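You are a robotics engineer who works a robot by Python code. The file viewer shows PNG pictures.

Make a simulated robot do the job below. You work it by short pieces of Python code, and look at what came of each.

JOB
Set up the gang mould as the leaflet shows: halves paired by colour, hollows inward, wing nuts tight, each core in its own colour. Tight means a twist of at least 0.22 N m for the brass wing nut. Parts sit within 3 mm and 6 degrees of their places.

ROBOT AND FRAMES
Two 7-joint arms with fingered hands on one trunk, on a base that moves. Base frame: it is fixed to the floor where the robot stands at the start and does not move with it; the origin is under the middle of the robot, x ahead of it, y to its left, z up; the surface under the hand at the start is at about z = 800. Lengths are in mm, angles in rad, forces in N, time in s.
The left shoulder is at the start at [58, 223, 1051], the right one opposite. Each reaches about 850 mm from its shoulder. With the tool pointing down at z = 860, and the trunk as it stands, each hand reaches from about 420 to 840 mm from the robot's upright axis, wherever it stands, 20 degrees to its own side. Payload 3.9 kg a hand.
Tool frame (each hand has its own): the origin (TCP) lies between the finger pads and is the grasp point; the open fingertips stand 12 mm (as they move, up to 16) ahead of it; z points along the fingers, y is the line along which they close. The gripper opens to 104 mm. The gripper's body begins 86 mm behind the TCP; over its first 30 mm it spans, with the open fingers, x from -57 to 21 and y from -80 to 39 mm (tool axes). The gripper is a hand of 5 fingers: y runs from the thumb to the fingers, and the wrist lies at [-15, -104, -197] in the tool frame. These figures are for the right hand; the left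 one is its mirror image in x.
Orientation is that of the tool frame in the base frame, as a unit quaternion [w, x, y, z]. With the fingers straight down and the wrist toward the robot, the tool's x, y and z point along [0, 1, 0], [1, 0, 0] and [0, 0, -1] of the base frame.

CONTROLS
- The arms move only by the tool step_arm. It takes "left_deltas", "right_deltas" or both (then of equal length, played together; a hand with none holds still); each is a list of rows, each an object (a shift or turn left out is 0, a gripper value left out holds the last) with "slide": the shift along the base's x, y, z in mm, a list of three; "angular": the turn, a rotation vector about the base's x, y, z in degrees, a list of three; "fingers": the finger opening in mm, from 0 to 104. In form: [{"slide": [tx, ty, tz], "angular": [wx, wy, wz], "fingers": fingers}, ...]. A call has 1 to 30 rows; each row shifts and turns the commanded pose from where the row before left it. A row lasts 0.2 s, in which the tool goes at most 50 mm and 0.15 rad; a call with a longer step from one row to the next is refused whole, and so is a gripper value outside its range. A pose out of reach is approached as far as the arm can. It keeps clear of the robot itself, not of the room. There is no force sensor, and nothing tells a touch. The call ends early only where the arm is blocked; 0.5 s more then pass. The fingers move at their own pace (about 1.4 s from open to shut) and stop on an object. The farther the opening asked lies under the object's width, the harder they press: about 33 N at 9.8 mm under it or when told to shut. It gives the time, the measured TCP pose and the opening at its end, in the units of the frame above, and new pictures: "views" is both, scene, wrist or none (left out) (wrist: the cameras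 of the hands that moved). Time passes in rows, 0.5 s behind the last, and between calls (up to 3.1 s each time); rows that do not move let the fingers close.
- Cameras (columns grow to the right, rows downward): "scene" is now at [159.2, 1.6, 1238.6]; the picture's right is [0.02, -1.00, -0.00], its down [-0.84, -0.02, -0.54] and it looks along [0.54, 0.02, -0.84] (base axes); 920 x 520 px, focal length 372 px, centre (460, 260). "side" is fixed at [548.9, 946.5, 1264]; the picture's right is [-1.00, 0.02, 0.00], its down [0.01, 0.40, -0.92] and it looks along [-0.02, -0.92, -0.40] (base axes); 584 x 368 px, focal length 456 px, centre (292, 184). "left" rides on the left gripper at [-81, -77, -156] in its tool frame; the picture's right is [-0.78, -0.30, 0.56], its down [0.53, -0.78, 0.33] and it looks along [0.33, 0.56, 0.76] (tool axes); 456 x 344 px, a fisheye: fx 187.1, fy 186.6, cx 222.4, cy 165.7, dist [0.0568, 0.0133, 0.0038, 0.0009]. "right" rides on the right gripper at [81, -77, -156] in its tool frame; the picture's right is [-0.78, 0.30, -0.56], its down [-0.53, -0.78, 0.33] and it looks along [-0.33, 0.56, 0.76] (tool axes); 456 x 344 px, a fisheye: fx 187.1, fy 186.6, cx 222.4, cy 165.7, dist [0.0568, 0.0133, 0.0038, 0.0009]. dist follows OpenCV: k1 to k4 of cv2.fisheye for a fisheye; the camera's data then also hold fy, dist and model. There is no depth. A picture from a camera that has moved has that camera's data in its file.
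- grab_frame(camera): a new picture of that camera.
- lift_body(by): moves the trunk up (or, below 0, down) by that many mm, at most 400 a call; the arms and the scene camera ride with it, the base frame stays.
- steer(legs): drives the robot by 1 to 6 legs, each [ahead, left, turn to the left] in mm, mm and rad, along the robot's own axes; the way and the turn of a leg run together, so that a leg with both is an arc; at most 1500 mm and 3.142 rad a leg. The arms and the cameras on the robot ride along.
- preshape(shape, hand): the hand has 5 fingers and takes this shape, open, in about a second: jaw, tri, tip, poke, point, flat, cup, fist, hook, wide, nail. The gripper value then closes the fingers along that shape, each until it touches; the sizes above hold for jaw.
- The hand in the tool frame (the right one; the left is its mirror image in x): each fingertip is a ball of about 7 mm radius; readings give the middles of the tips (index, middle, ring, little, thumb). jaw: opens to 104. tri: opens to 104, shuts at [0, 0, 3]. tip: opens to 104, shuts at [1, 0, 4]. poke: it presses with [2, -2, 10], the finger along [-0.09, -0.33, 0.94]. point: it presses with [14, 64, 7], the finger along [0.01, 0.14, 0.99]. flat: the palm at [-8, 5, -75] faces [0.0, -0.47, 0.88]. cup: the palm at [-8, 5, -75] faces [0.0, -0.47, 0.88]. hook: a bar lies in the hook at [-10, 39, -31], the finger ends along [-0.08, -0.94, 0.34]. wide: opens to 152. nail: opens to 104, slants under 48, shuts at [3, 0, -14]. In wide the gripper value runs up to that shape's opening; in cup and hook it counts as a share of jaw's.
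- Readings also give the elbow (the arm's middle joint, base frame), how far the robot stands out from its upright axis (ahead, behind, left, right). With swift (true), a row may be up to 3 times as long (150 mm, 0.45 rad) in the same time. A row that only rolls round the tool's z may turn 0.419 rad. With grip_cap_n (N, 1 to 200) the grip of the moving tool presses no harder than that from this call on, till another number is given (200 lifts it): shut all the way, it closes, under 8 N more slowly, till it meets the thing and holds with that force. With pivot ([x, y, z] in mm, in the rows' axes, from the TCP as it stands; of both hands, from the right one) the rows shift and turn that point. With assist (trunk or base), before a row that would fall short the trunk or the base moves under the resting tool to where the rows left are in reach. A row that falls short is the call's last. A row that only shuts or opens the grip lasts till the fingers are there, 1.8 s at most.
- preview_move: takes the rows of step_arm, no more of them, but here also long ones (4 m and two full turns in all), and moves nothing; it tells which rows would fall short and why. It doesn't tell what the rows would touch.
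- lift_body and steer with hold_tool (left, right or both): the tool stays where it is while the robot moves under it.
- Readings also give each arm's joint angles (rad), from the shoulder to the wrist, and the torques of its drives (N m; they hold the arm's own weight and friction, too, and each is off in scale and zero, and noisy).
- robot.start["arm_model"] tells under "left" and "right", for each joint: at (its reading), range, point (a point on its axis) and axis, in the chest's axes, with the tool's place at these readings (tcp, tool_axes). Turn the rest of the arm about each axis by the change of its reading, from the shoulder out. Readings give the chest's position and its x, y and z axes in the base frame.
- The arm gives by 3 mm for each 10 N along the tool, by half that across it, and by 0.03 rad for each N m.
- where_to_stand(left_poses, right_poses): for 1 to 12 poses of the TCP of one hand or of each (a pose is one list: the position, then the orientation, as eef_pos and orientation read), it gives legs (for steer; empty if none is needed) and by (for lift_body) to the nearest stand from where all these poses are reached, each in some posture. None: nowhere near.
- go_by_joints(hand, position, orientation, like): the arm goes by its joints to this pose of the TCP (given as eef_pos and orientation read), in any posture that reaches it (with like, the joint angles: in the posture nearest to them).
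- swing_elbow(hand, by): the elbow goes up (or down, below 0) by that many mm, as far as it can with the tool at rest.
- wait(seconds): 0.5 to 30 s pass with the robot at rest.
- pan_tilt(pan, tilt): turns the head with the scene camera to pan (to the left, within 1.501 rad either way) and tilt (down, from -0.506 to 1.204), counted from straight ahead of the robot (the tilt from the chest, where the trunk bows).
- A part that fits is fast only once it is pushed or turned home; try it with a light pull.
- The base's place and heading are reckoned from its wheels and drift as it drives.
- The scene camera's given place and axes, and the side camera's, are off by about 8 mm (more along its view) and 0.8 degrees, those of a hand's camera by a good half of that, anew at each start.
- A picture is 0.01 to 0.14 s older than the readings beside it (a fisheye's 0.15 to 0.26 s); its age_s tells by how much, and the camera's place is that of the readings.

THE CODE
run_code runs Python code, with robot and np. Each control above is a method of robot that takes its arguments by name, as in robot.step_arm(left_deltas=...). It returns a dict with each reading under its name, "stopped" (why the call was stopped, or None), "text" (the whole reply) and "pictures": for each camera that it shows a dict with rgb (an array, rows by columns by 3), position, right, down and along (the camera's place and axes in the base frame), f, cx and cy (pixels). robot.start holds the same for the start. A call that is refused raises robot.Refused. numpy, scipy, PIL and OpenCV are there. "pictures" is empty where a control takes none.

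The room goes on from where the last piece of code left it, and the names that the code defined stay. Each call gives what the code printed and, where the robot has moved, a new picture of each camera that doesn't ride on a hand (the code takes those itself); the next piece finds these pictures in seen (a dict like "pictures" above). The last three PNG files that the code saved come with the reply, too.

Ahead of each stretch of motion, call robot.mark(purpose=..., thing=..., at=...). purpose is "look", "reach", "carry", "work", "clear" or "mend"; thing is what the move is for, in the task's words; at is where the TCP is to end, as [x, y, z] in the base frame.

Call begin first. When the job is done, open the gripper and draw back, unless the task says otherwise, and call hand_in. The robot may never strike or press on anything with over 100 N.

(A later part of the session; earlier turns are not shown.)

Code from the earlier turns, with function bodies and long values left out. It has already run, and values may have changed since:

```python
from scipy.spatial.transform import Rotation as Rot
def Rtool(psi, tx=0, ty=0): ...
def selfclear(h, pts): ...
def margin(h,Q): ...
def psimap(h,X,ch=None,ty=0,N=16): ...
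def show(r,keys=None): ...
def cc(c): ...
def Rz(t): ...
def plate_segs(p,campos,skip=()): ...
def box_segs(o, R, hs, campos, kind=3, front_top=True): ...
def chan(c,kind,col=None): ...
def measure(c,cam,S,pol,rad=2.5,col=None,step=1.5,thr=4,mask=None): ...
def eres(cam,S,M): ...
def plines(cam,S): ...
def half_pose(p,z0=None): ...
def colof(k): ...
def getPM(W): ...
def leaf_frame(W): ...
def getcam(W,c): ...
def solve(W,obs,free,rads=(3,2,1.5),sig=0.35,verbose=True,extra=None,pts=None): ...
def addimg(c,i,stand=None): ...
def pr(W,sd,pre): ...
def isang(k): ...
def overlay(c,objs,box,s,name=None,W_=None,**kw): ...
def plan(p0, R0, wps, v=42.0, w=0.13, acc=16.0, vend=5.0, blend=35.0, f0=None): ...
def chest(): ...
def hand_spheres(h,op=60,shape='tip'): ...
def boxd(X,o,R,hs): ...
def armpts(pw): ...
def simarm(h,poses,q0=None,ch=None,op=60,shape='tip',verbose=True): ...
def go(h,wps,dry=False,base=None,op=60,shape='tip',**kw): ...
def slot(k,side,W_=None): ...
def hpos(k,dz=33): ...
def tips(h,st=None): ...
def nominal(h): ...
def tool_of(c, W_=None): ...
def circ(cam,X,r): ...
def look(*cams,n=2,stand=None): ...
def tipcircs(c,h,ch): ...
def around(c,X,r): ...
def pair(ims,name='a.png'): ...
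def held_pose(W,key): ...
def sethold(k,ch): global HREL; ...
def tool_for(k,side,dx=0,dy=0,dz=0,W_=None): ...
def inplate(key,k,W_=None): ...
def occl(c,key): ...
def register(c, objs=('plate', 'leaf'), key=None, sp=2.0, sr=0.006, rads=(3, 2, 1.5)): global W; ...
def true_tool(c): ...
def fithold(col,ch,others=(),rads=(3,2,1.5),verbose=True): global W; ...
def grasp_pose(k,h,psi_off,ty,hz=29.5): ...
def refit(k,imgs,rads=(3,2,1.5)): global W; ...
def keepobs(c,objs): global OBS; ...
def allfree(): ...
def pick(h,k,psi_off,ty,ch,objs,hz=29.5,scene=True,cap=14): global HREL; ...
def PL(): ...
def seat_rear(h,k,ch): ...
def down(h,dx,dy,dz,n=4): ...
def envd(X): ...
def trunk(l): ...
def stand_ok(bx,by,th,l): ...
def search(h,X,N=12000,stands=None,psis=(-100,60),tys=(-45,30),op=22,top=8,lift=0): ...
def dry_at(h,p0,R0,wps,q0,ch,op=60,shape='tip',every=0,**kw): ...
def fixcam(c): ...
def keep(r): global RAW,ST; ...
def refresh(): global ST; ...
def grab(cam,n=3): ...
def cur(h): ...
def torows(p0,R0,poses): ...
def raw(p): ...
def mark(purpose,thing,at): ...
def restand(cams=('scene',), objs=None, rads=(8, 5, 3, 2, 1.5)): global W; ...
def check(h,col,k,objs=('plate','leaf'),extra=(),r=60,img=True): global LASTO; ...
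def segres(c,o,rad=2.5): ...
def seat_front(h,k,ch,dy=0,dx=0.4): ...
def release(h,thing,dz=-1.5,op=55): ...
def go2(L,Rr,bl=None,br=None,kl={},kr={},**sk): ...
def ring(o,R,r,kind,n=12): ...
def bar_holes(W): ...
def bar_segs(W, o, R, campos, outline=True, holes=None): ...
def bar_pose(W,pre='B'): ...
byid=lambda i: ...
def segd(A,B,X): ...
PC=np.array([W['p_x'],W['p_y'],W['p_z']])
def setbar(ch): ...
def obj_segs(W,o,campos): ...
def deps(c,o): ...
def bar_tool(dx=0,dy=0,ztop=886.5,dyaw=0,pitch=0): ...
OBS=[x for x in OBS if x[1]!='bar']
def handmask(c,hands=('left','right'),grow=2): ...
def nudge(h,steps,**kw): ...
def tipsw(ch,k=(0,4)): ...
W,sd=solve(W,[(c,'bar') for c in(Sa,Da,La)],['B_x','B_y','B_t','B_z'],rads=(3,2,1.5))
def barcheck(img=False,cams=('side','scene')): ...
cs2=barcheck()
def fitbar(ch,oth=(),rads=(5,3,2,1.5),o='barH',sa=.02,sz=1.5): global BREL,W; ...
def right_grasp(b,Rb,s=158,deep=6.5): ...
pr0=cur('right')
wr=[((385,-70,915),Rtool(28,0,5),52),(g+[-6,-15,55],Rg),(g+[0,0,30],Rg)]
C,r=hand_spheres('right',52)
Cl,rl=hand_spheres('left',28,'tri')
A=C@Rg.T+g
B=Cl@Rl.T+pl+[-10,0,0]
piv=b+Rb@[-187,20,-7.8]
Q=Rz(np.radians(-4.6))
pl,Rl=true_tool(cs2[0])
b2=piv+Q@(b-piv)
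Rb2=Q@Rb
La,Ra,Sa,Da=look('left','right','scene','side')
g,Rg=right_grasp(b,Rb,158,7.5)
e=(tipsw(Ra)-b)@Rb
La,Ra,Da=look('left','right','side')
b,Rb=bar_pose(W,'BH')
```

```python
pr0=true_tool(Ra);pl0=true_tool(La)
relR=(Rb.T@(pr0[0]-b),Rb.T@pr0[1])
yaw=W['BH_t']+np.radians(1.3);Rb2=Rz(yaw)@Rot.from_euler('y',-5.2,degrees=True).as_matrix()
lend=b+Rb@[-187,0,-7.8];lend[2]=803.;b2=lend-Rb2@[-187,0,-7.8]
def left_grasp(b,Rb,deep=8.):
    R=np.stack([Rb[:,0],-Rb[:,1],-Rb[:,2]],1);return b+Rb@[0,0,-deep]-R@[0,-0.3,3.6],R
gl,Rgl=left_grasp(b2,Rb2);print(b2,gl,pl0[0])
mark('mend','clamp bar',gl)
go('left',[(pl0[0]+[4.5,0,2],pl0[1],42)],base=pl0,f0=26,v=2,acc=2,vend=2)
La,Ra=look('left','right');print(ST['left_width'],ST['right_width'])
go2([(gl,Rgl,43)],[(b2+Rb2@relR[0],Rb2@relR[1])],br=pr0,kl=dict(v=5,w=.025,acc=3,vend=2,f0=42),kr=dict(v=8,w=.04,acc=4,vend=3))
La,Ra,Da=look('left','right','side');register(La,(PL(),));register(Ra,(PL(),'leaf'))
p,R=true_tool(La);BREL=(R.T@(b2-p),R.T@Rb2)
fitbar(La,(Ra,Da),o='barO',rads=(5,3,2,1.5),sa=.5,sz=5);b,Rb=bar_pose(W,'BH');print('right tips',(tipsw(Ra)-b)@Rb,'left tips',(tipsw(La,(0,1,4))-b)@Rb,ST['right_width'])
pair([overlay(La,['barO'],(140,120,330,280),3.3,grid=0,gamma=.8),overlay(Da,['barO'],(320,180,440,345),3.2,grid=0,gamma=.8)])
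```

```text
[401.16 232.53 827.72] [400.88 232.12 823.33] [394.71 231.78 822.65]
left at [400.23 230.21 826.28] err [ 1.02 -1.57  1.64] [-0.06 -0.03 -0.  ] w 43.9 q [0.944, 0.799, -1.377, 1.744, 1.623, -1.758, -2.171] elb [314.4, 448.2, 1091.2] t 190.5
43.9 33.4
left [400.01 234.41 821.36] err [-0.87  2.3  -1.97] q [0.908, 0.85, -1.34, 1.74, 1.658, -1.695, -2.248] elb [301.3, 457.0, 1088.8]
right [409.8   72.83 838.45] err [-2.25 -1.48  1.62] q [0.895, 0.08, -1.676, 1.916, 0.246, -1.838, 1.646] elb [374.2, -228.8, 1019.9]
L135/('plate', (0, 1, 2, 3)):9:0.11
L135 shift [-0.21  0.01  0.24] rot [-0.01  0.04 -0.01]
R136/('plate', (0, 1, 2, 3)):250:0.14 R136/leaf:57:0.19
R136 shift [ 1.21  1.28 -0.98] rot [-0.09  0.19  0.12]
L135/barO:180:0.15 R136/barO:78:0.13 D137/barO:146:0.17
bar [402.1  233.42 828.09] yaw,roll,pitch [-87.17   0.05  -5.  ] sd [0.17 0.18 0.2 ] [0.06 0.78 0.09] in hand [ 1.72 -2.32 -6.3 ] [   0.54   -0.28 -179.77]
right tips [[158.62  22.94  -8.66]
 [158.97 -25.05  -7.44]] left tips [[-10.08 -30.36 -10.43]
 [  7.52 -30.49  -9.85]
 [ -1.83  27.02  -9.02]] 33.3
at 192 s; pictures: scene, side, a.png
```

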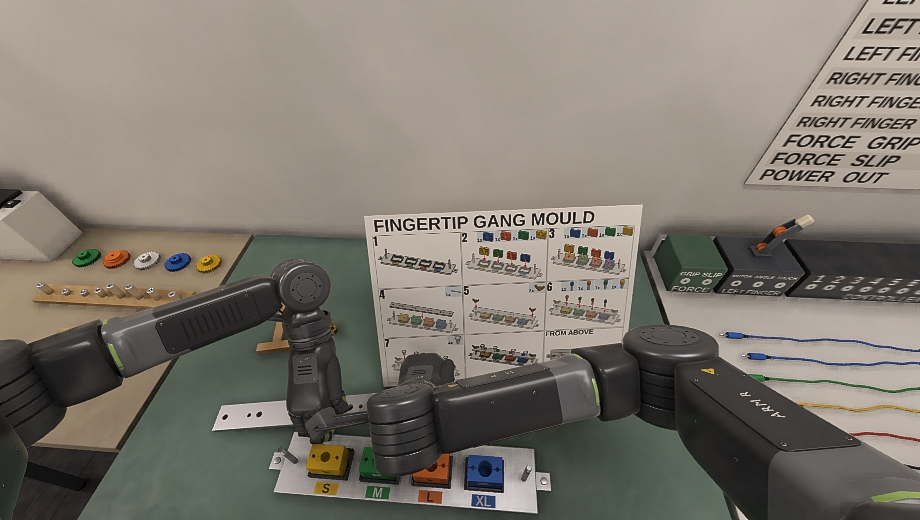

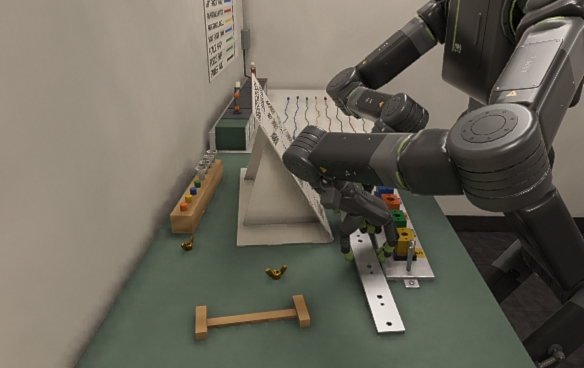

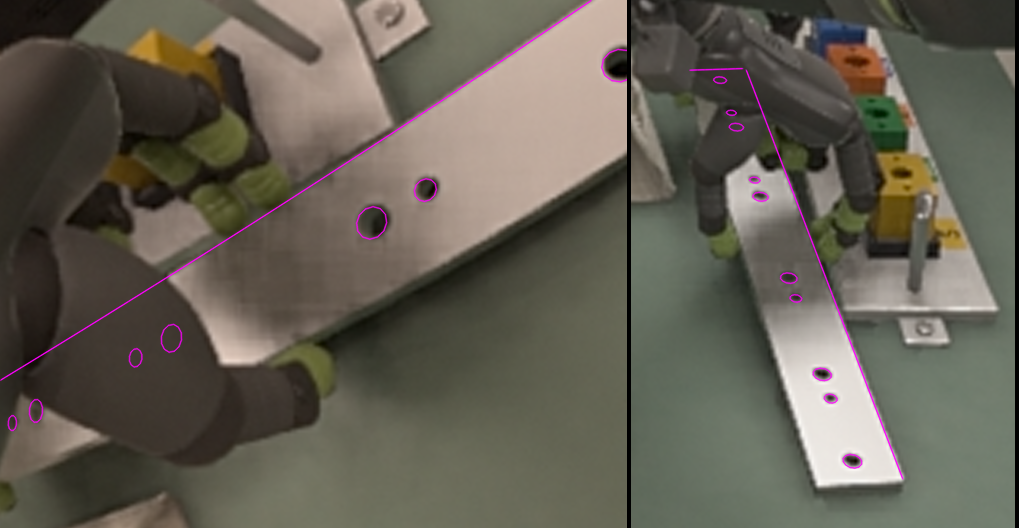

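```python
d=Rb@[1.3,1.6,1.0];nudge('left',[d])
keep(robot.step_arm(left_deltas=[{'fingers':15}],grip_cap_n=22));print(ST['left_width'],ST['left_fingertips'])
La,Ra,Da=look('left','right','side');register(La,(PL(),));register(Ra,(PL(),'leaf'))
p,R=true_tool(La);BREL=(R.T@(b-p),R.T@Rb)
fitbar(La,(Ra,Da),o='barO',rads=(3,2,1.5),sa=.5,sz=5);b,Rb=bar_pose(W,'BH');e=(tipsw(La,(0,1,4))-b)@Rb;print('left tips',e)
assert 29<ST['left_width']<37 and e[:,2].max()<-6
keep(robot.step_arm(right_deltas=[{'fingers':49}]))
La,Da=look('left','side');register(La,(PL(),));fitbar(La,(Da,),o='barO',rads=(3,2,1.5),sa=.5,sz=5);print(ST['left_width'])
pair([overlay(La,['barO'],(140,120,330,280),3.3,grid=0,gamma=.8),overlay(Da,['barO'],(320,180,440,345),3.2,grid=0,gamma=.8)])
```

```text
32.1 [[-8.0, 24.5, 3.9], [9.1, 23.7, 3.6], [24.5, -6.7, -59.4], [35.7, -7.5, -65.0], [0.1, -25.0, 3.0]]
L138/('plate', (0, 1, 2, 3)):8:0.05
L138 shift [ 0.21 -0.19 -0.12] rot [-0.02 -0.03  0.02]
R139/('plate', (0, 1, 2, 3)):254:0.13 R139/leaf:57:0.16
R139 shift [ 1.09  0.99 -0.72] rot [-0.07  0.12  0.15]
L138/barO:177:0.11 R139/barO:74:0.13 D140/barO:137:0.11
bar [402.79 232.05 827.83] yaw,roll,pitch [-87.09  -0.59  -5.11] sd [0.15 0.14 0.19] [0.06 0.72 0.09] in hand [-0.55  0.29 -4.33] [  0.61  -0.26 179.45]
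left tips [[ -7.16 -24.2   -8.49]
 [  9.93 -23.23  -8.11]
 [  0.41  25.37  -7.08]]
L141/('plate', (0, 1, 2, 3)):7:0.05
L141 shift [-0.51  0.02  0.59] rot [-0.02  0.1  -0.02]
L141/barO:174:0.12 D142/barO:139:0.16
bar [402.74 231.72 826.46] yaw,roll,pitch [-86.7   -0.24  -4.78] sd [0.36 0.21 0.56] [0.15 0.83 0.23] in hand [-0.4  -0.31 -4.28] [  0.06  -0.52 180.  ]
31.0
at 195 s; pictures: scene, side, a.png
```

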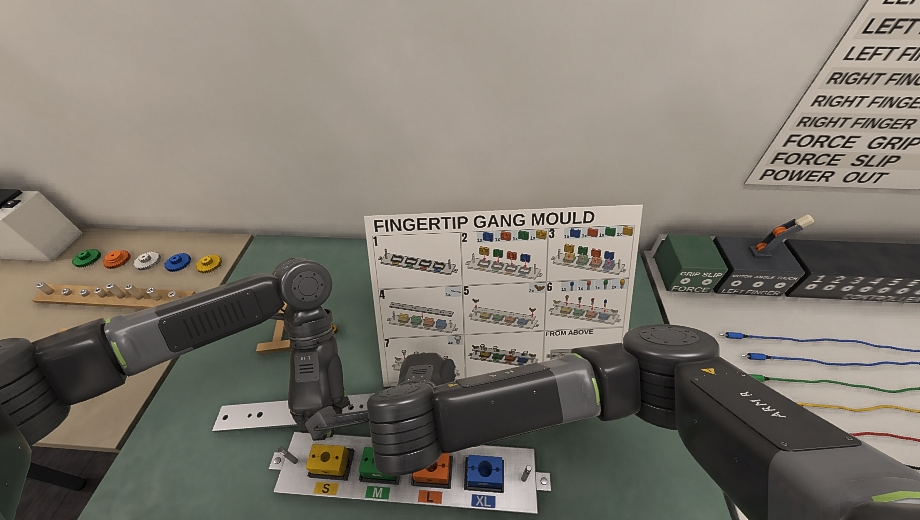

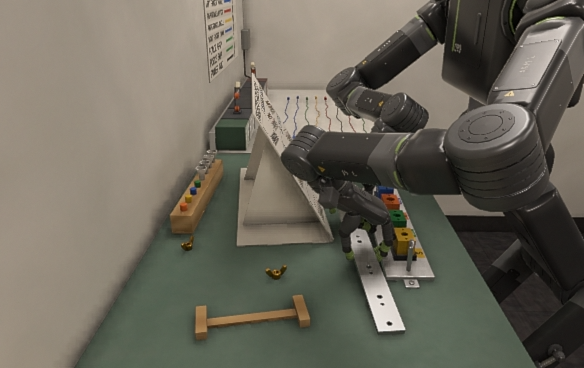

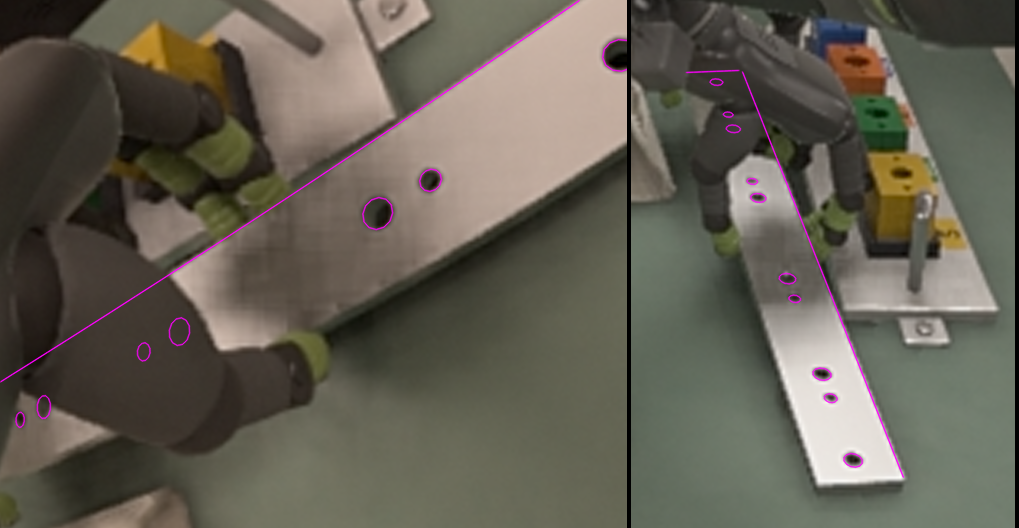

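```python
pr0=cur('right');pl0=true_tool(La)
mark('clear','clamp bar',(350,-175,905))
go('right',[(pr0[0]+[-2,-12,50],pr0[1]),((385,-60,915),Rtool(25,0,5)),((350,-180,905),Rtool(60,0,10))],base=pr0,blend=25)
p,R=bar_tool(ztop=887.5);mark('carry','clamp bar',p-[0,0,26])
Rm=Rz(np.radians(4))@R
go('left',[(np.r_[pl0[0][:2]+[2,-8],893],Rm),(p+[12,20,9],R),(p,R)],base=pl0,v=22,w=.04,acc=6,vend=2.5,blend=25)
def barcheck(cams=('scene','right','side'),img=True):
    La=look('left');oth=[look(c) for c in cams];setbar(La);b,Rb=bar_pose(W,'BH')
    for c in[La]+oth:
        if c['name']=='side':continue
        base=c['mask'];o=getcam(W,c)['position'];hs=np.array([190,24,8.])
        def m(X,U,base=base,o=o):
            a=Rb.T@(o-b+[0,0,4]);d=(X-o)@Rb;t1=(-hs-a)/d;t2=(hs-a)/d;lo=np.minimum(t1,t2).max(1);hi=np.maximum(t1,t2).min(1)
            return base(X,U)&~((lo<hi)&(lo<1))
        c['mask']=m;register(c,(PL(),'leaf'),rads=(2.5,1.5));c['mask']=base
    fitbar(La,oth,o='barH',rads=(3,2,1.5),sa=.02,sz=2);b,Rb=bar_pose(W,'BH')
    E=np.array([Rz(W['p_th']).T@(b+Rb@[s*W['Be'],0,-7.8]-PC)-[0,-s*W['Be'],60.3] for s in(-1,1)]);print('hole bottom minus stud top: left',E[0],'right',E[1],'w',ST['left_width'])
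    if img:
        ims=[]
        for c,s,r in((La,1,24),(oth[0],1,16),(oth[0],-1,16),(oth[1],-1,26)):
            X=PC+Rz(W['p_th'])@[0,s*W['Be'],60.3];cam=getcam(W,c);S,_=ring(X,np.eye(3),4,1)
            ims.append(overlay(c,['barH'],around(c,X,r),190/r,grid=0,gamma=.8,lines=plines(cam,np.array(S))))
        pair(ims)
    return La,oth,E
La,oth,E=barcheck()
```

```text
!! time_s: 197.4
left_eef_pos: [401.6, 230.6, 822.8]
left_orientation: [0.033, 0.728, -0.684, 0.034]
left_width: 31.0
left_shape: tri
left_fingertips: [[-8.0, 24.5, 3.9], [9.1, 23.7, 3.6], [26.9, -5.2, -64.8], [36.5, -5.8, -69.4], [0.1, -25.0, 3.0]]
left_joint angles: [0.911, 0.843, -1.34, 1.731, 1.658, -1.696, -2.25]
left_joint torques: [13.3, 3.48, 4.88, 4.2, 0.67, -0.69, 0.16]
left_elbow: [303.1, 453.3, 1092.4]
right_eef_pos: [382.4, -78.0, 912.0]
right_orientation: [-0.045, 0.492, 0.869, 0.025]
right_width: 49.6
right_shape: tip
right_fingertips: [[-0.3, 31.4, 4.9], [-7.7, -4.3, -46.9], [-25.3, -6.8, -54.7], [-36.2, -7.4, -61.8], [-0.3, -33.0, 3.0]]
right_joint angles: [1.044, 0.897, -1.621, 2.51, 0.438, -1.204, 1.225]
right_joint torques: [8.47, 2.09, 5.98, 3.28, -0.44, 0.34, 0.04]
right_elbow: [311.1, -467.3, 1118.0]
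right hand out of reach, approached as far as the arm can: row 8 (row 8: joint 4 at its end (1 is at the shoulder); short by 12.0 mm and 0.052 rad)
right joints allow a turn about the tool's z of: [0.0, -4.363]
trunk travel left (down, up): [-345.0, 46.0]
robot x, y, heading: [110.2, -0.4, 0.003]
stands out: [462.0, 337.0, 528.0, 531.0]
chest position: [81.4, 1.0, 1232.7]
chest axes: [[1.0, 0.0014, -0.0093], [-0.0014, 1.0, -0.0005], [0.0093, 0.0005, 1.0]]
head pan, tilt: [0.023, 0.831]
left at [318.84  94.86 885.03] err [-0.13  1.33  1.81] [ 0.05 -0.16  0.25] w 30.5 q [1.028, 0.536, -1.463, 2.032, 1.707, -1.695, -1.679] elb [367.1, 375.3, 1082.7] t 201.8
L143/('plate', (0, 1, 2, 3)):64:0.07 L143/leaf:6:0.16
L143 shift [-0.41 -1.19 -0.99] rot [-0.21  0.03  0.06]
S144/('plate', (0, 1, 2, 3)):154:0.17 S144/leaf:88:0.18
S144 shift [ 0.37 -0.18  0.1 ] rot [ 0.02  0.03 -0.01]
R145/('plate', (0, 1, 2, 3)):103:0.13 R145/leaf:60:0.05
R145 shift [0.13 0.37 0.29] rot [-0.07 -0.01  0.05]
L143/barH:57:0.28 S144/barH:73:0.36 R145/barH:60:0.36 D146/barH:60:0.14
bar [318.8   93.1  887.86] yaw,roll,pitch [-94.52   0.01   0.14] sd [0.14 0.14 0.36] [0.07 1.12 0.18] in hand [-0.05 -0.37 -3.49] [  1.74  -0.8  179.85]
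hole bottom minus stud top: left [ 3.65 -0.9   7.  ] right [-4.58 -0.81  6.15] w 30.5
at 202 s; pictures: scene, side, a.png
```

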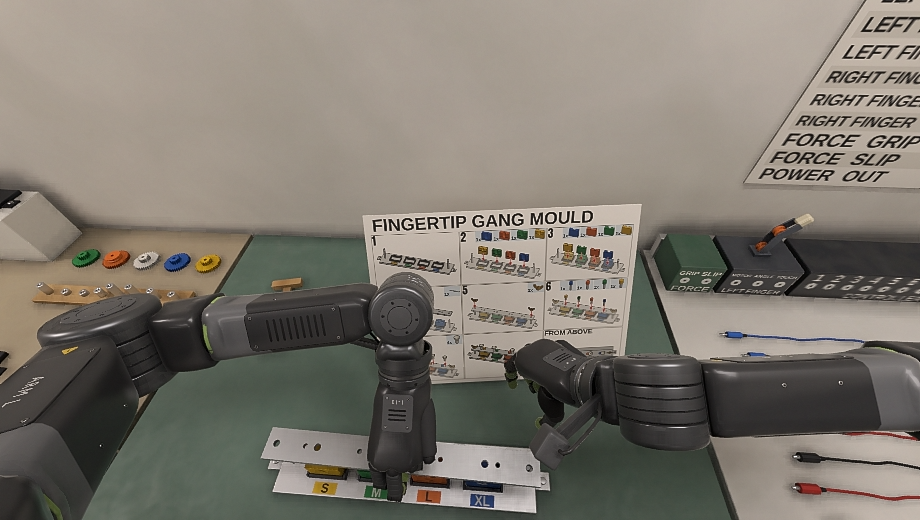

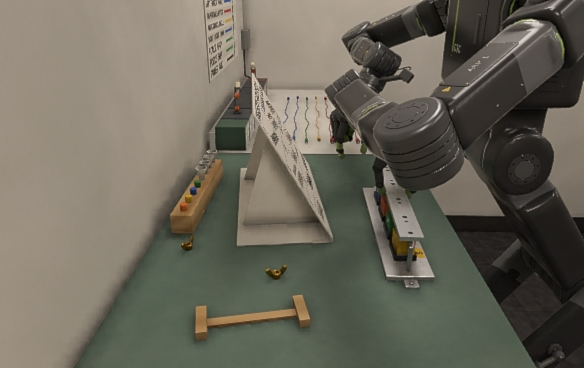

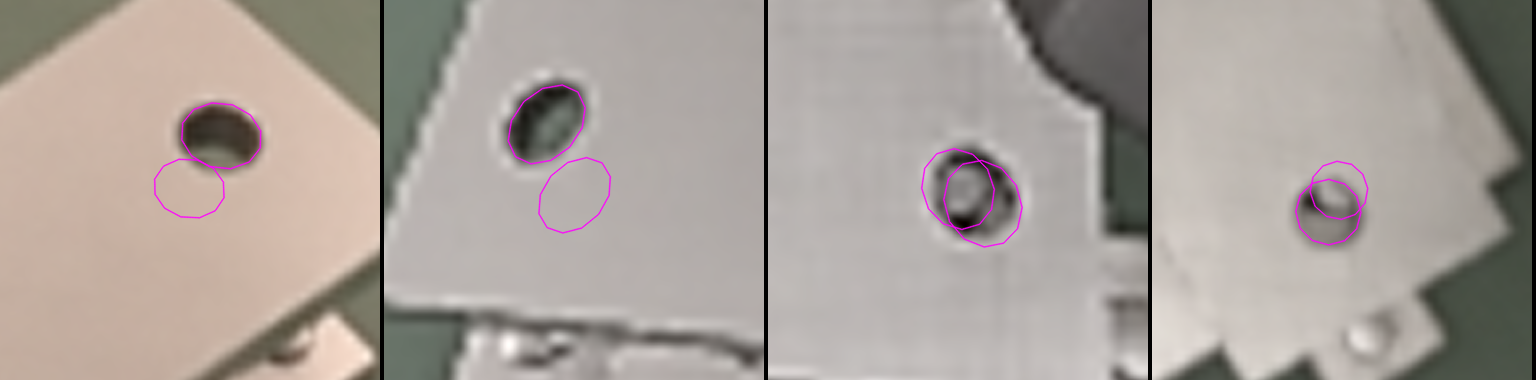

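```python
class Short(Exception): pass
def run(rows_kw,**sk):
    r=keep(robot.step_arm(**rows_kw,**sk))
    if r['stopped'] or 'short' in r['text']:
        print('!!',r['stopped'],[l for l in r['text'].split('\n') if 'short' in l or 'block' in l]);raise Short()
    return r
_go=go
def go(h,wps,dry=False,base=None,op=60,shape='tip',quiet=False,**kw):
    if dry:return _go(h,wps,dry=True,base=base,op=op,shape=shape,**kw)
    sk={k:kw.pop(k) for k in('grip_cap_n','assist') if k in kw};p0,R0=cur(h) if base is None else base
    poses=plan(p0,R0,wps,**kw);rows=torows(p0,R0,poses)
    for i in range(0,len(rows),30):run({h+'_deltas':rows[i:i+30]},**sk)
    p,R=cur(h)
    if not quiet:print(h,'at',p,'err',p-poses[-1][0],'w',ST[h+'_width'],'q',ST[h+'_joint angles'],'elb',ST[h+'_elbow'],'t',ST['time_s'])
W.update(sL_x=0.,sL_y=172.6,sR_x=0.,sR_y=-172.6,s_r=4.)
def stud_xy(W,k): return np.array([W['p_x'],W['p_y'],W['p_z']])+Rz(W['p_th'])@[W[f's{k}_x'],W[f's{k}_y'],0]
_os4=obj_segs
def obj_segs(W,o,campos):
    if o=='studs':
        S=[];pol=[]
        for k in'LR':
            c=stud_xy(W,k);d=(campos-c)*[1,1,0];L=np.linalg.norm(d);d/=L;n=np.array([-d[1],d[0],0])
            for s in(-1,1):S.append([c+s*n*W['s_r']+[0,0,3],c+s*n*W['s_r']+[0,0,22]]);pol.append((s*n,1))
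        return np.array(S),pol
    return _os4(W,o,campos)
_d3=deps
def deps(c,o): return _d3(c,'plate')+('s_','sL_','sR_') if o=='studs' else _d3(c,o)
imgs={c['id']:c for c,o in OBS if o=='plate' or isinstance(o,tuple)}
use=[imgs[i] for i in('S0','S1','S67','S78','R0','R22','R24','R40','R42','R44','L93','L1')]
W,sd=solve(W,[(c,'studs') for c in use],['sL_x','sL_y','sR_x','sR_y','s_r'],rads=(1.5,1.2));pr(W,sd,'s')
print([np.round(stud_xy(W,k),2) for k in 'LR'])
```

```text
S0/studs:20:0.11 S1/studs:12:0.06 S67/studs:10:0.13 S78/studs:10:0.16 R0/studs:2:0.15 R22/studs:12:0.11 R24/studs:14:0.10 R40/studs:20:0.19 R42/studs:11:0.11 R44/studs:14:0.12 L93/studs:14:0.14 L1/studs:2:0.07
sL_x=0.11(0.22), sL_y=172.26(0.35), sR_x=-0.01(0.22), sR_y=-172.32(0.24), s_r=3.87(0.12)
[array([328.88, 265.94, 813.18]), array([309.83, -78.11, 813.18])]
at 202 s; pictures: none, as the robot has not moved
```

```python
mark('carry','clamp bar',bar_tool(ztop=861.3)[0])
go('left',[bar_tool(ztop=873.5+7.8+2.5)],base=true_tool(La),v=2.5,w=.008,acc=2,vend=1.2)
La,oth,E=barcheck()
```

```text
left at [319.31  94.57 881.33] err [0.37 0.71 1.02] w 30.3 q [1.019, 0.543, -1.463, 2.026, 1.7, -1.682, -1.674] elb [368.2, 375.5, 1076.7] t 202.8
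L147/('plate', (0, 1, 2, 3)):64:0.06 L147/leaf:6:0.07
L147 shift [ 0.08 -0.52 -0.49] rot [-0.22 -0.   -0.14]
S148/('plate', (0, 1, 2, 3)):161:0.18 S148/leaf:88:0.18
S148 shift [ 0.29 -0.23  0.08] rot [ 0.02  0.03 -0.  ]
R149/('plate', (0, 1, 2, 3)):103:0.11 R149/leaf:55:0.05
R149 shift [-0.01  0.42  0.29] rot [-0.07 -0.01  0.04]
L147/barH:59:0.23 S148/barH:76:0.26 R149/barH:59:0.21 D150/barH:60:0.08
bar [319.48  94.21 885.09] yaw,roll,pitch [-92.2   -0.19  -0.26] sd [0.13 0.13 0.33] [0.07 1.12 0.16] in hand [-0.55 -0.27 -3.93] [  0.45  -0.34 179.8 ]
hole bottom minus stud top: left [-2.74  0.21  3.04] right [3.   0.26 4.57] w 30.3
at 203 s; pictures: scene, side, a.png
```

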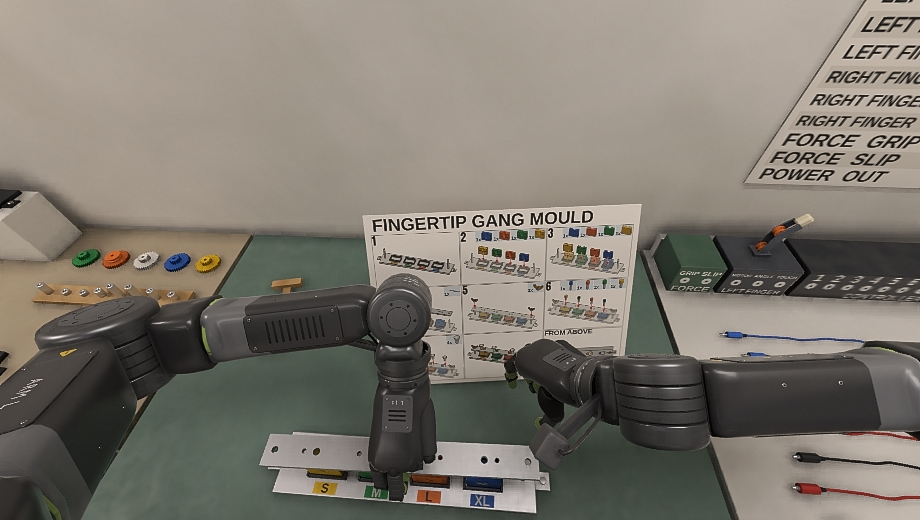

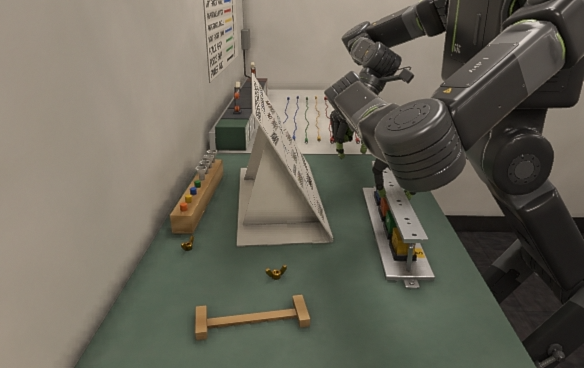

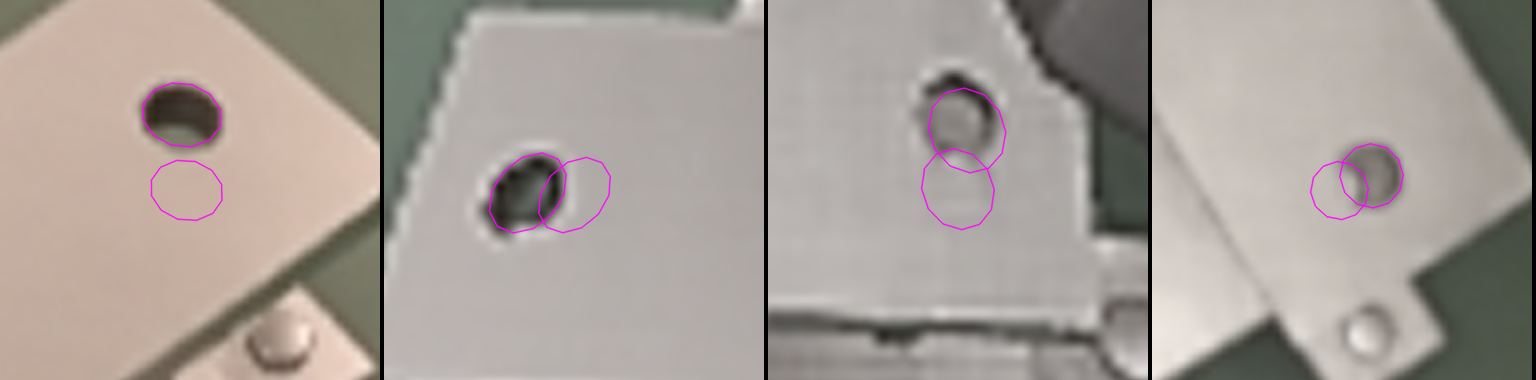

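```python
La,oth,E=barcheck()
```

```text
L151/('plate', (0, 1, 2, 3)):64:0.06 L151/leaf:6:0.08
L151 shift [ 0.08 -0.53 -0.49] rot [-0.22 -0.   -0.15]
S152/('plate', (0, 1, 2, 3)):160:0.18 S152/leaf:88:0.18
S152 shift [ 0.29 -0.21  0.07] rot [ 0.02  0.03 -0.  ]
R153/('plate', (0, 1, 2, 3)):106:0.10 R153/leaf:55:0.05
R153 shift [-0.02  0.43  0.27] rot [-0.07 -0.01  0.04]
L151/barH:59:0.25 S152/barH:76:0.25 R153/barH:59:0.19 D154/barH:60:0.08
bar [319.49  94.21 885.1 ] yaw,roll,pitch [-92.2   -0.25  -0.26] sd [0.13 0.13 0.33] [0.07 1.12 0.16] in hand [-0.54 -0.28 -3.96] [  0.45  -0.33 179.74]
hole bottom minus stud top: left [-2.74  0.21  3.03] right [3.   0.26 4.61] w 30.3
at 203 s; pictures: a.png
```

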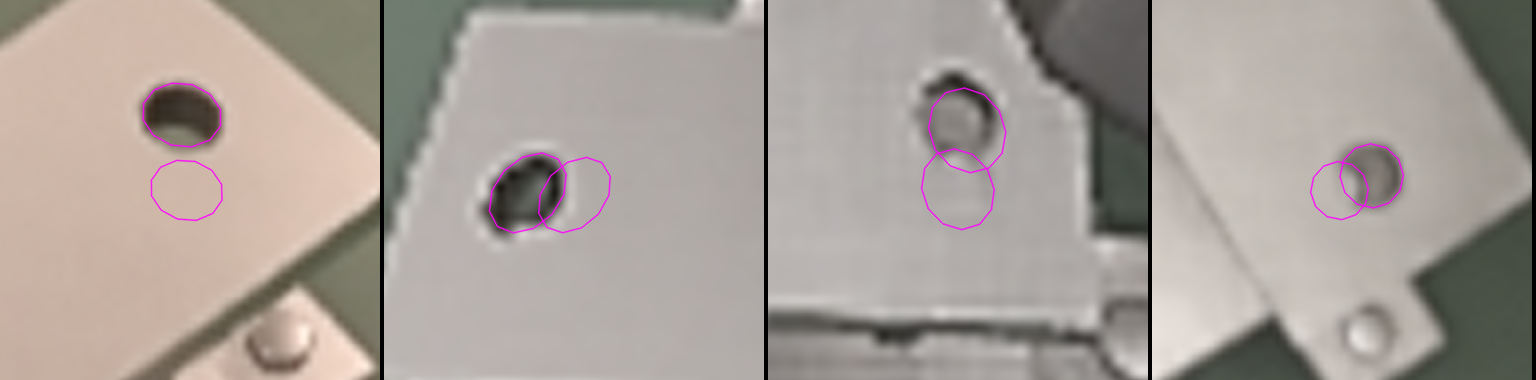

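```python
keep(robot.wait(seconds=2.0))
La,oth,E=barcheck();print([c['age_s'] for c in [La]+oth])
```

```text
L155/('plate', (0, 1, 2, 3)):64:0.07 L155/leaf:6:0.14
L155 shift [ 0.05 -0.03 -0.85] rot [-0.16 -0.    0.12]
S156/('plate', (0, 1, 2, 3)):160:0.18 S156/leaf:88:0.18
S156 shift [ 0.28 -0.23  0.07] rot [0.02 0.03 0.  ]
R157/('plate', (0, 1, 2, 3)):106:0.10 R157/leaf:55:0.06
R157 shift [-0.06  0.41  0.24] rot [-0.07 -0.02  0.04]
L155/barH:59:0.23 S156/barH:76:0.19 R157/barH:60:0.17 D158/barH:60:0.10
bar [319.82  94.61 884.89] yaw,roll,pitch [-91.99  -0.3   -0.18] sd [0.13 0.12 0.32] [0.06 1.12 0.15] in hand [-0.47 -0.33 -4.29] [  0.49  -0.35 179.7 ]
hole bottom minus stud top: left [-3.05  0.63  3.07] right [3.91 0.7  4.14] w 30.3
[0.19, 0.038, 0.235, 0.12]
at 205 s; pictures: scene, side, a.png
```

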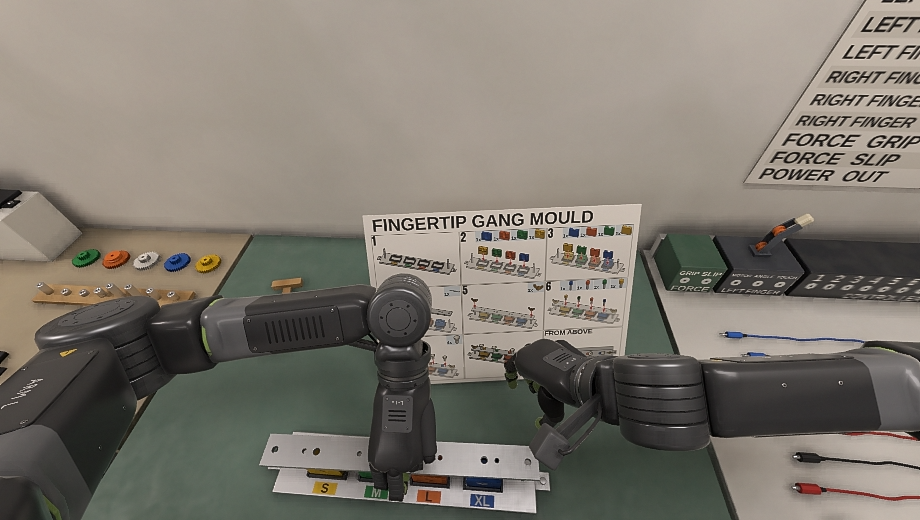

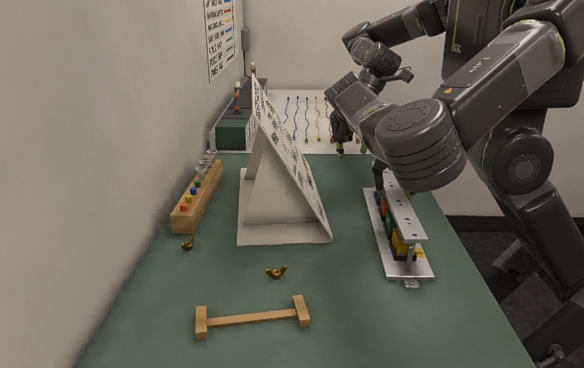

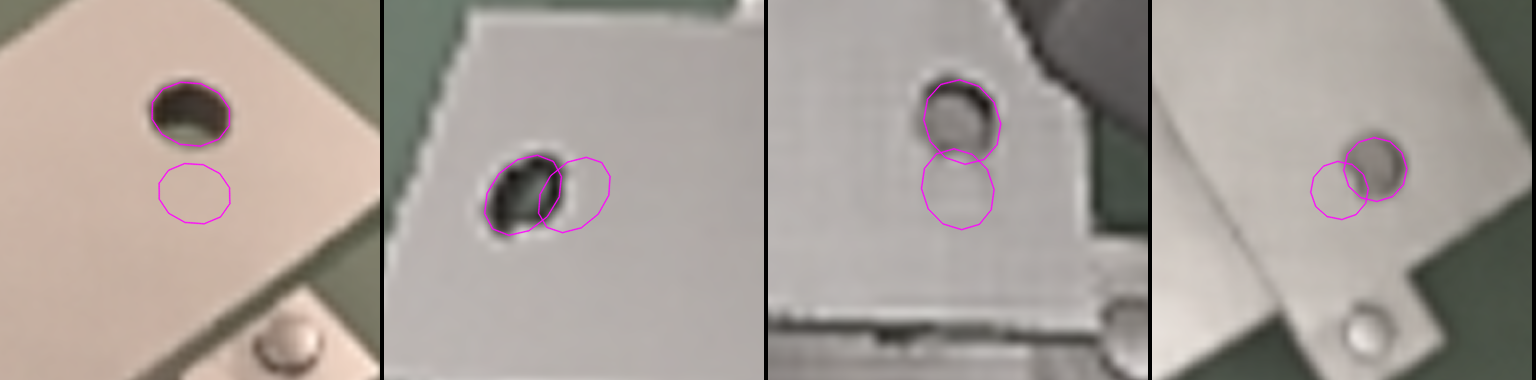

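```python
W['Be']=172.3
def settle(h,n=2): run({h+'_deltas':[{'slide':[0.,0.,0.]}]*n})
_go3=go
def go(h,wps,rest=0,**kw):
    if kw.get('dry') or not rest: return _go3(h,wps,**kw)
    sk={k:kw.pop(k) for k in('grip_cap_n','assist') if k in kw};base=kw.pop('base',None);p0,R0=cur(h) if base is None else base
    for k in('op','shape','quiet'):kw.pop(k,None)
    poses=plan(p0,R0,wps,**kw);rows=torows(p0,R0,poses)+[{'slide':[0.,0.,0.]}]*rest
    for i in range(0,len(rows),30):run({h+'_deltas':rows[i:i+30]},**sk)
    p,R=cur(h);print(h,'at',p,'err',p-poses[-1][0],'w',ST[h+'_width'],'q',ST[h+'_joint angles'],'elb',ST[h+'_elbow'],'t',ST['time_s'])
go('left',[bar_tool(ztop=873.5+7.8+2.2)],base=true_tool(La),v=2,w=.006,acc=2,vend=1.,rest=3)
La,oth,E=barcheck()
```

```text
left at [318.93  93.47 879.72] err [-0.05  0.    0.51] w 30.3 q [1.019, 0.534, -1.47, 2.025, 1.689, -1.688, -1.681] elb [369.0, 372.5, 1079.3] t 206.3
L159/('plate', (0, 1, 2, 3)):64:0.06 L159/leaf:6:0.14
L159 shift [-0.04 -0.17 -0.96] rot [-0.04 -0.01  0.05]
S160/('plate', (0, 1, 2, 3)):161:0.17 S160/leaf:89:0.18
S160 shift [ 0.27 -0.22  0.07] rot [0.02 0.03 0.  ]
R161/('plate', (0, 1, 2, 3)):104:0.10 R161/leaf:49:0.05
R161 shift [-0.01  0.36  0.3 ] rot [-0.07 -0.    0.04]
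L159/barH:58:0.21 S160/barH:77:0.15 R161/barH:58:0.16 D162/barH:60:0.10
bar [319.35  93.52 882.87] yaw,roll,pitch [-92.99   0.02   0.13] sd [0.13 0.13 0.33] [0.07 1.12 0.16] in hand [-0.37 -0.36 -4.08] [  0.48  -0.6  179.61]
hole bottom minus stud top: left [-0.4  -0.41  1.97] right [ 0.54 -0.4   1.21] w 30.3
at 206 s; pictures: scene, side, a.png
```

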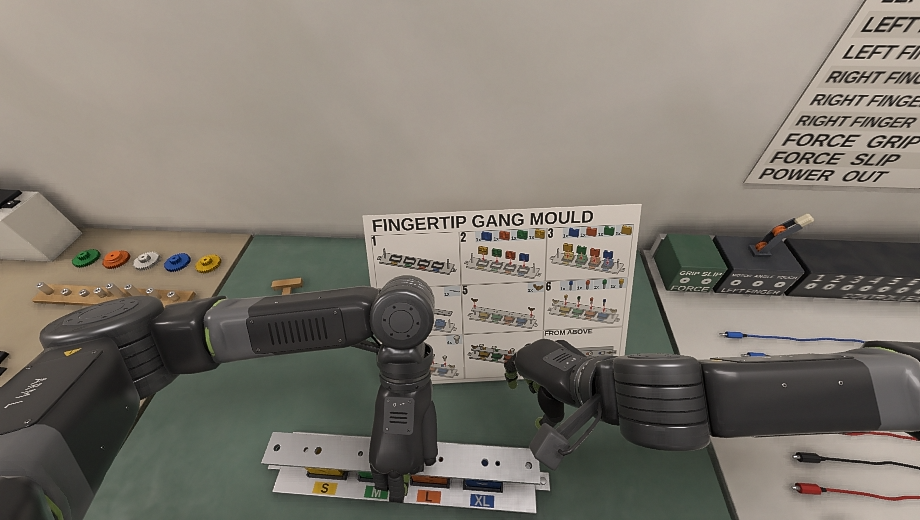

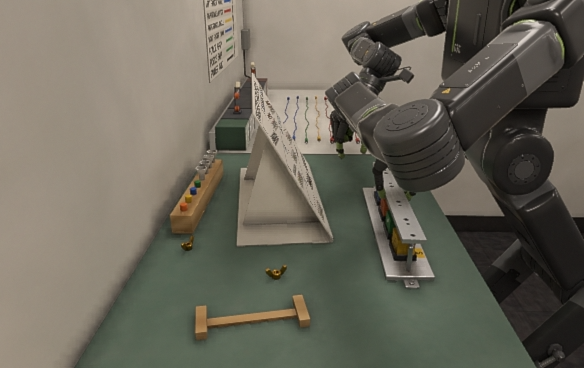

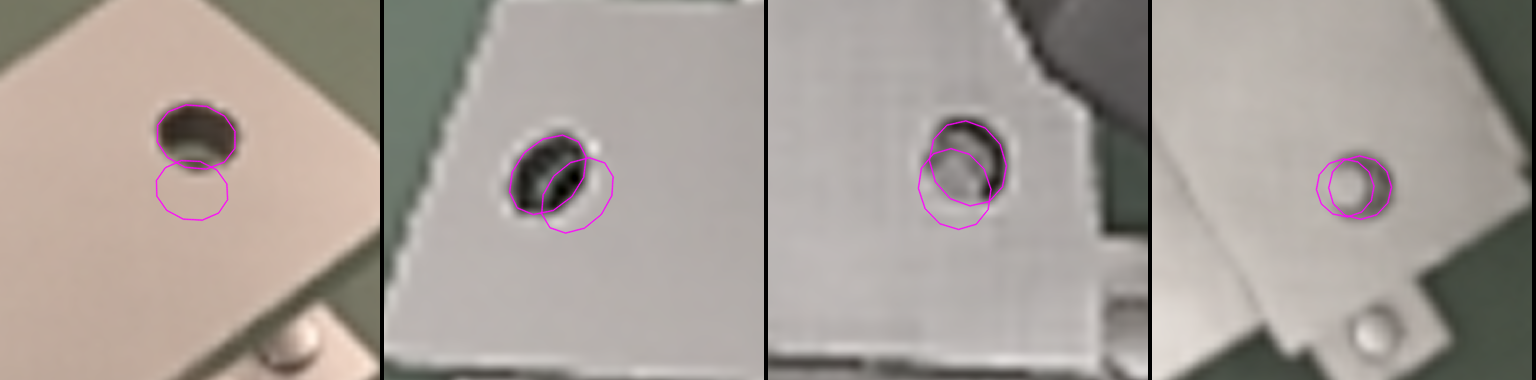

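```python
go('left',[bar_tool(ztop=873.5+7.8+0.8),bar_tool(ztop=873.5+7.8-3.5)],base=true_tool(La),v=1.5,w=.006,acc=2,vend=1.,blend=.3,rest=2)
La,oth,E=barcheck();print(ST['left_joint torques'],ST['left_fingertips'])
```

```text
left at [319.71  95.26 874.19] err [0.75 1.71 0.46] w 30.3 q [1.011, 0.534, -1.475, 2.018, 1.679, -1.682, -1.689] elb [366.1, 373.5, 1075.6] t 207.6
L163/('plate', (0, 1, 2, 3)):64:0.08 L163/leaf:6:0.10
L163 shift [-0.5  -0.87 -0.44] rot [-0.18  0.05  0.12]
S164/('plate', (0, 1, 2, 3)):156:0.18 S164/leaf:89:0.19
S164 shift [ 0.34 -0.2   0.07] rot [ 0.02  0.03 -0.  ]
R165/('plate', (0, 1, 2, 3)):103:0.09 R165/leaf:47:0.05
R165 shift [-0.02  0.36  0.3 ] rot [-0.07 -0.01  0.04]
L163/barH:59:0.25 S164/barH:75:0.24 R165/barH:60:0.20 D166/barH:62:0.15
bar [319.5   94.27 878.26] yaw,roll,pitch [-93.05  -0.24  -0.35] sd [0.14 0.13 0.34] [0.07 1.12 0.16] in hand [-0.47 -0.28 -4.21] [  0.54  -0.12 179.48]
hole bottom minus stud top: left [-0.16  0.28 -4.08] right [ 0.45  0.29 -1.96] w 30.3
[13.29, -0.09, 4.57, 4.43, 0.84, -0.36, 0.21] [[-8.0, 24.5, 3.9], [8.3, 23.1, 4.5], [26.9, -5.2, -64.8], [36.5, -5.8, -69.4], [-0.2, -25.6, 3.3]]
at 208 s; pictures: scene, side, a.png
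```

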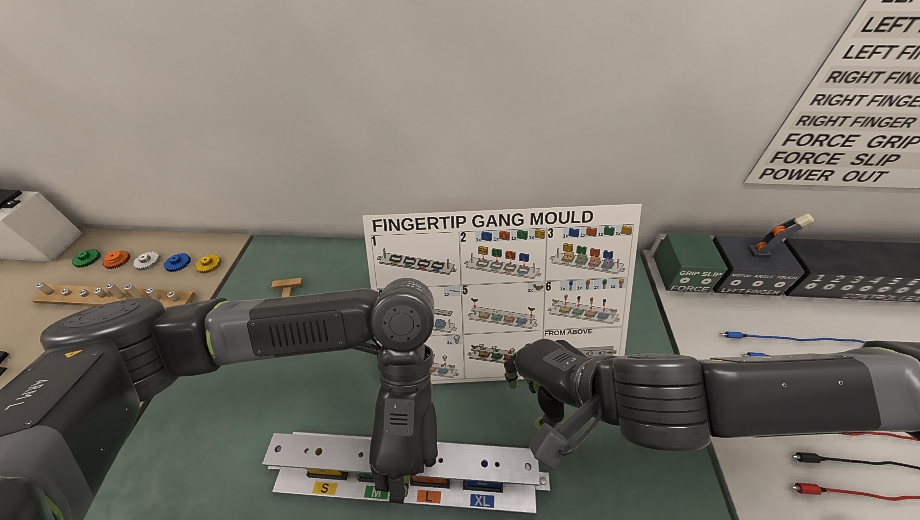

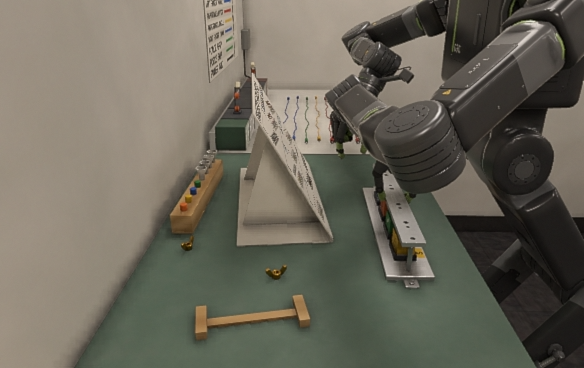

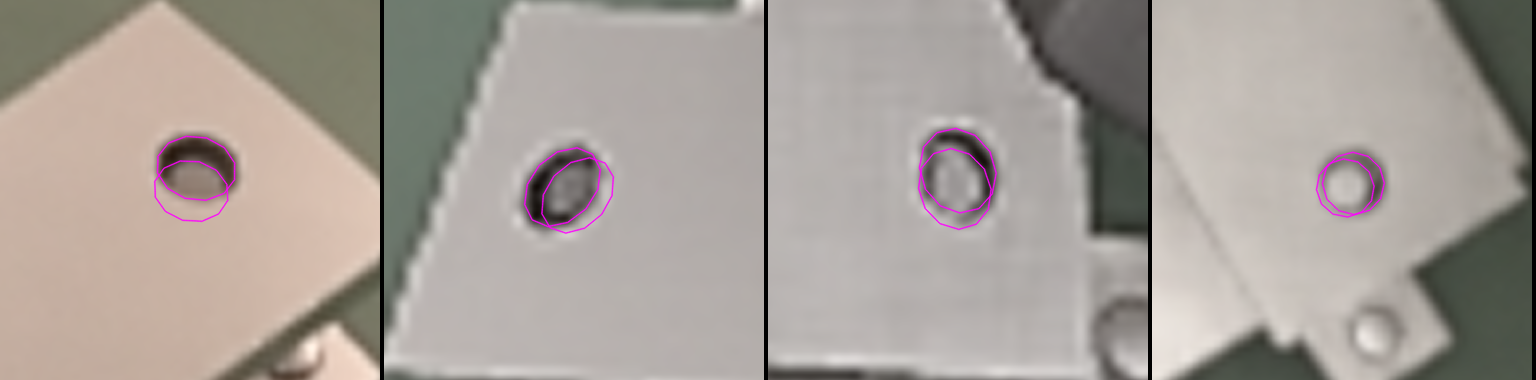

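```python
nudge('left',[[0,-.15,-2],[0,-.15,-2.5],[0,0,-2.5],[0,0,0]])
La,oth,E=barcheck();print(ST['left_joint torques'])
```

```text
L167/('plate', (0, 1, 2, 3)):64:0.08 L167/leaf:5:0.15
L167 shift [-0.12  1.18  1.28] rot [-0.21  0.07  0.08]
S168/('plate', (0, 1, 2, 3)):161:0.16 S168/leaf:90:0.18
S168 shift [ 0.31 -0.09  0.07] rot [ 0.01  0.03 -0.01]
R169/('plate', (0, 1, 2, 3)):124:0.09 R169/leaf:44:0.07
R169 shift [0.04 0.38 0.36] rot [-0.07 -0.    0.05]
L167/barH:60:0.27 S168/barH:77:0.56 R169/barH:60:0.21 D170/barH:66:0.18
bar [319.1   94.07 872.23] yaw,roll,pitch [-92.92  -0.3    0.03] sd [0.15 0.14 0.37] [0.08 1.12 0.19] in hand [-0.5  -0.35 -3.81] [  0.37  -0.5  179.31]
hole bottom minus stud top: left [-0.95  0.11 -8.97] right [ 0.44  0.11 -9.12] w 30.3
[12.62, -0.05, 4.56, 4.44, 0.74, -0.24, 0.16]
at 209 s; pictures: scene, side, a.png
```

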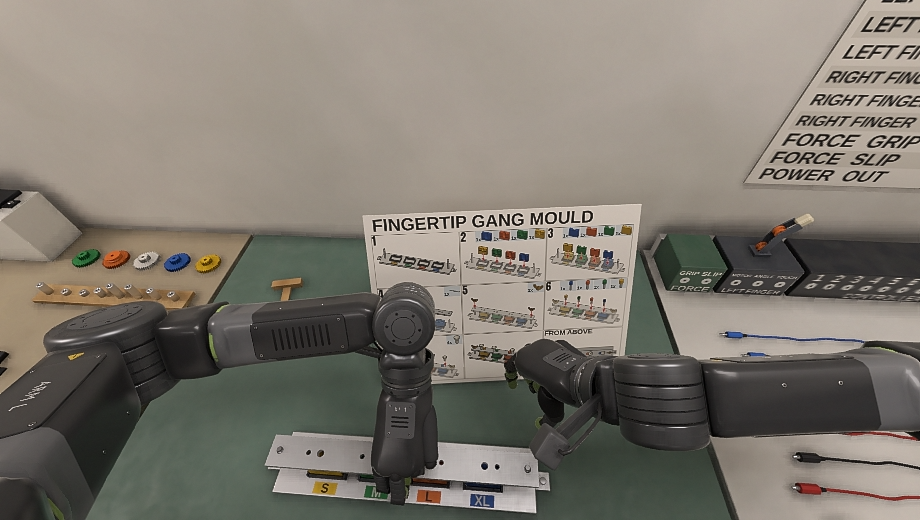

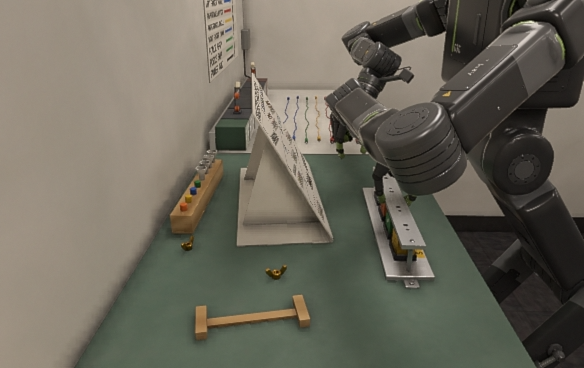

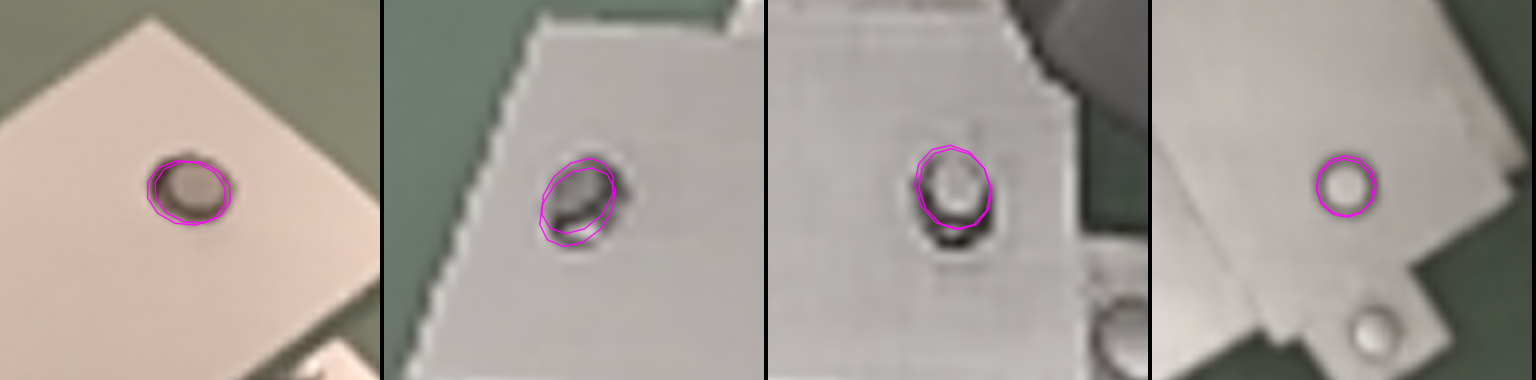

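```python
import inspect
print(ST.keys())
show(ST) if False else None
print(cur('left'),cur('right'))
```

```text
dict_keys(['stopped', 'time_s', 'left_eef_pos', 'left_orientation', 'left_width', 'left_shape', 'left_fingertips', 'left_joint angles', 'left_joint torques', 'left_elbow', 'right_eef_pos', 'right_orientation', 'right_width', 'right_shape', 'right_fingertips', 'right_joint angles', 'right_joint torques', 'right_elbow', "left joints allow a turn about the tool's z of", 'trunk travel left (down, up)', 'robot x, y, heading', 'stands out', 'chest position', 'chest axes', 'head pan, tilt'])
(array([318.96,  93.03, 866.77]), array([[-0.05, -1.  ,  0.01],
       [-1.  ,  0.05, -0.01],
       [ 0.  , -0.01, -1.  ]])) (array([381.97, -79.29, 910.91]), array([[-0.51,  0.86, -0.06],
       [ 0.85,  0.51,  0.09],
       [ 0.11, -0.  , -0.99]]))
at 209 s; pictures: none, as the robot has not moved
```

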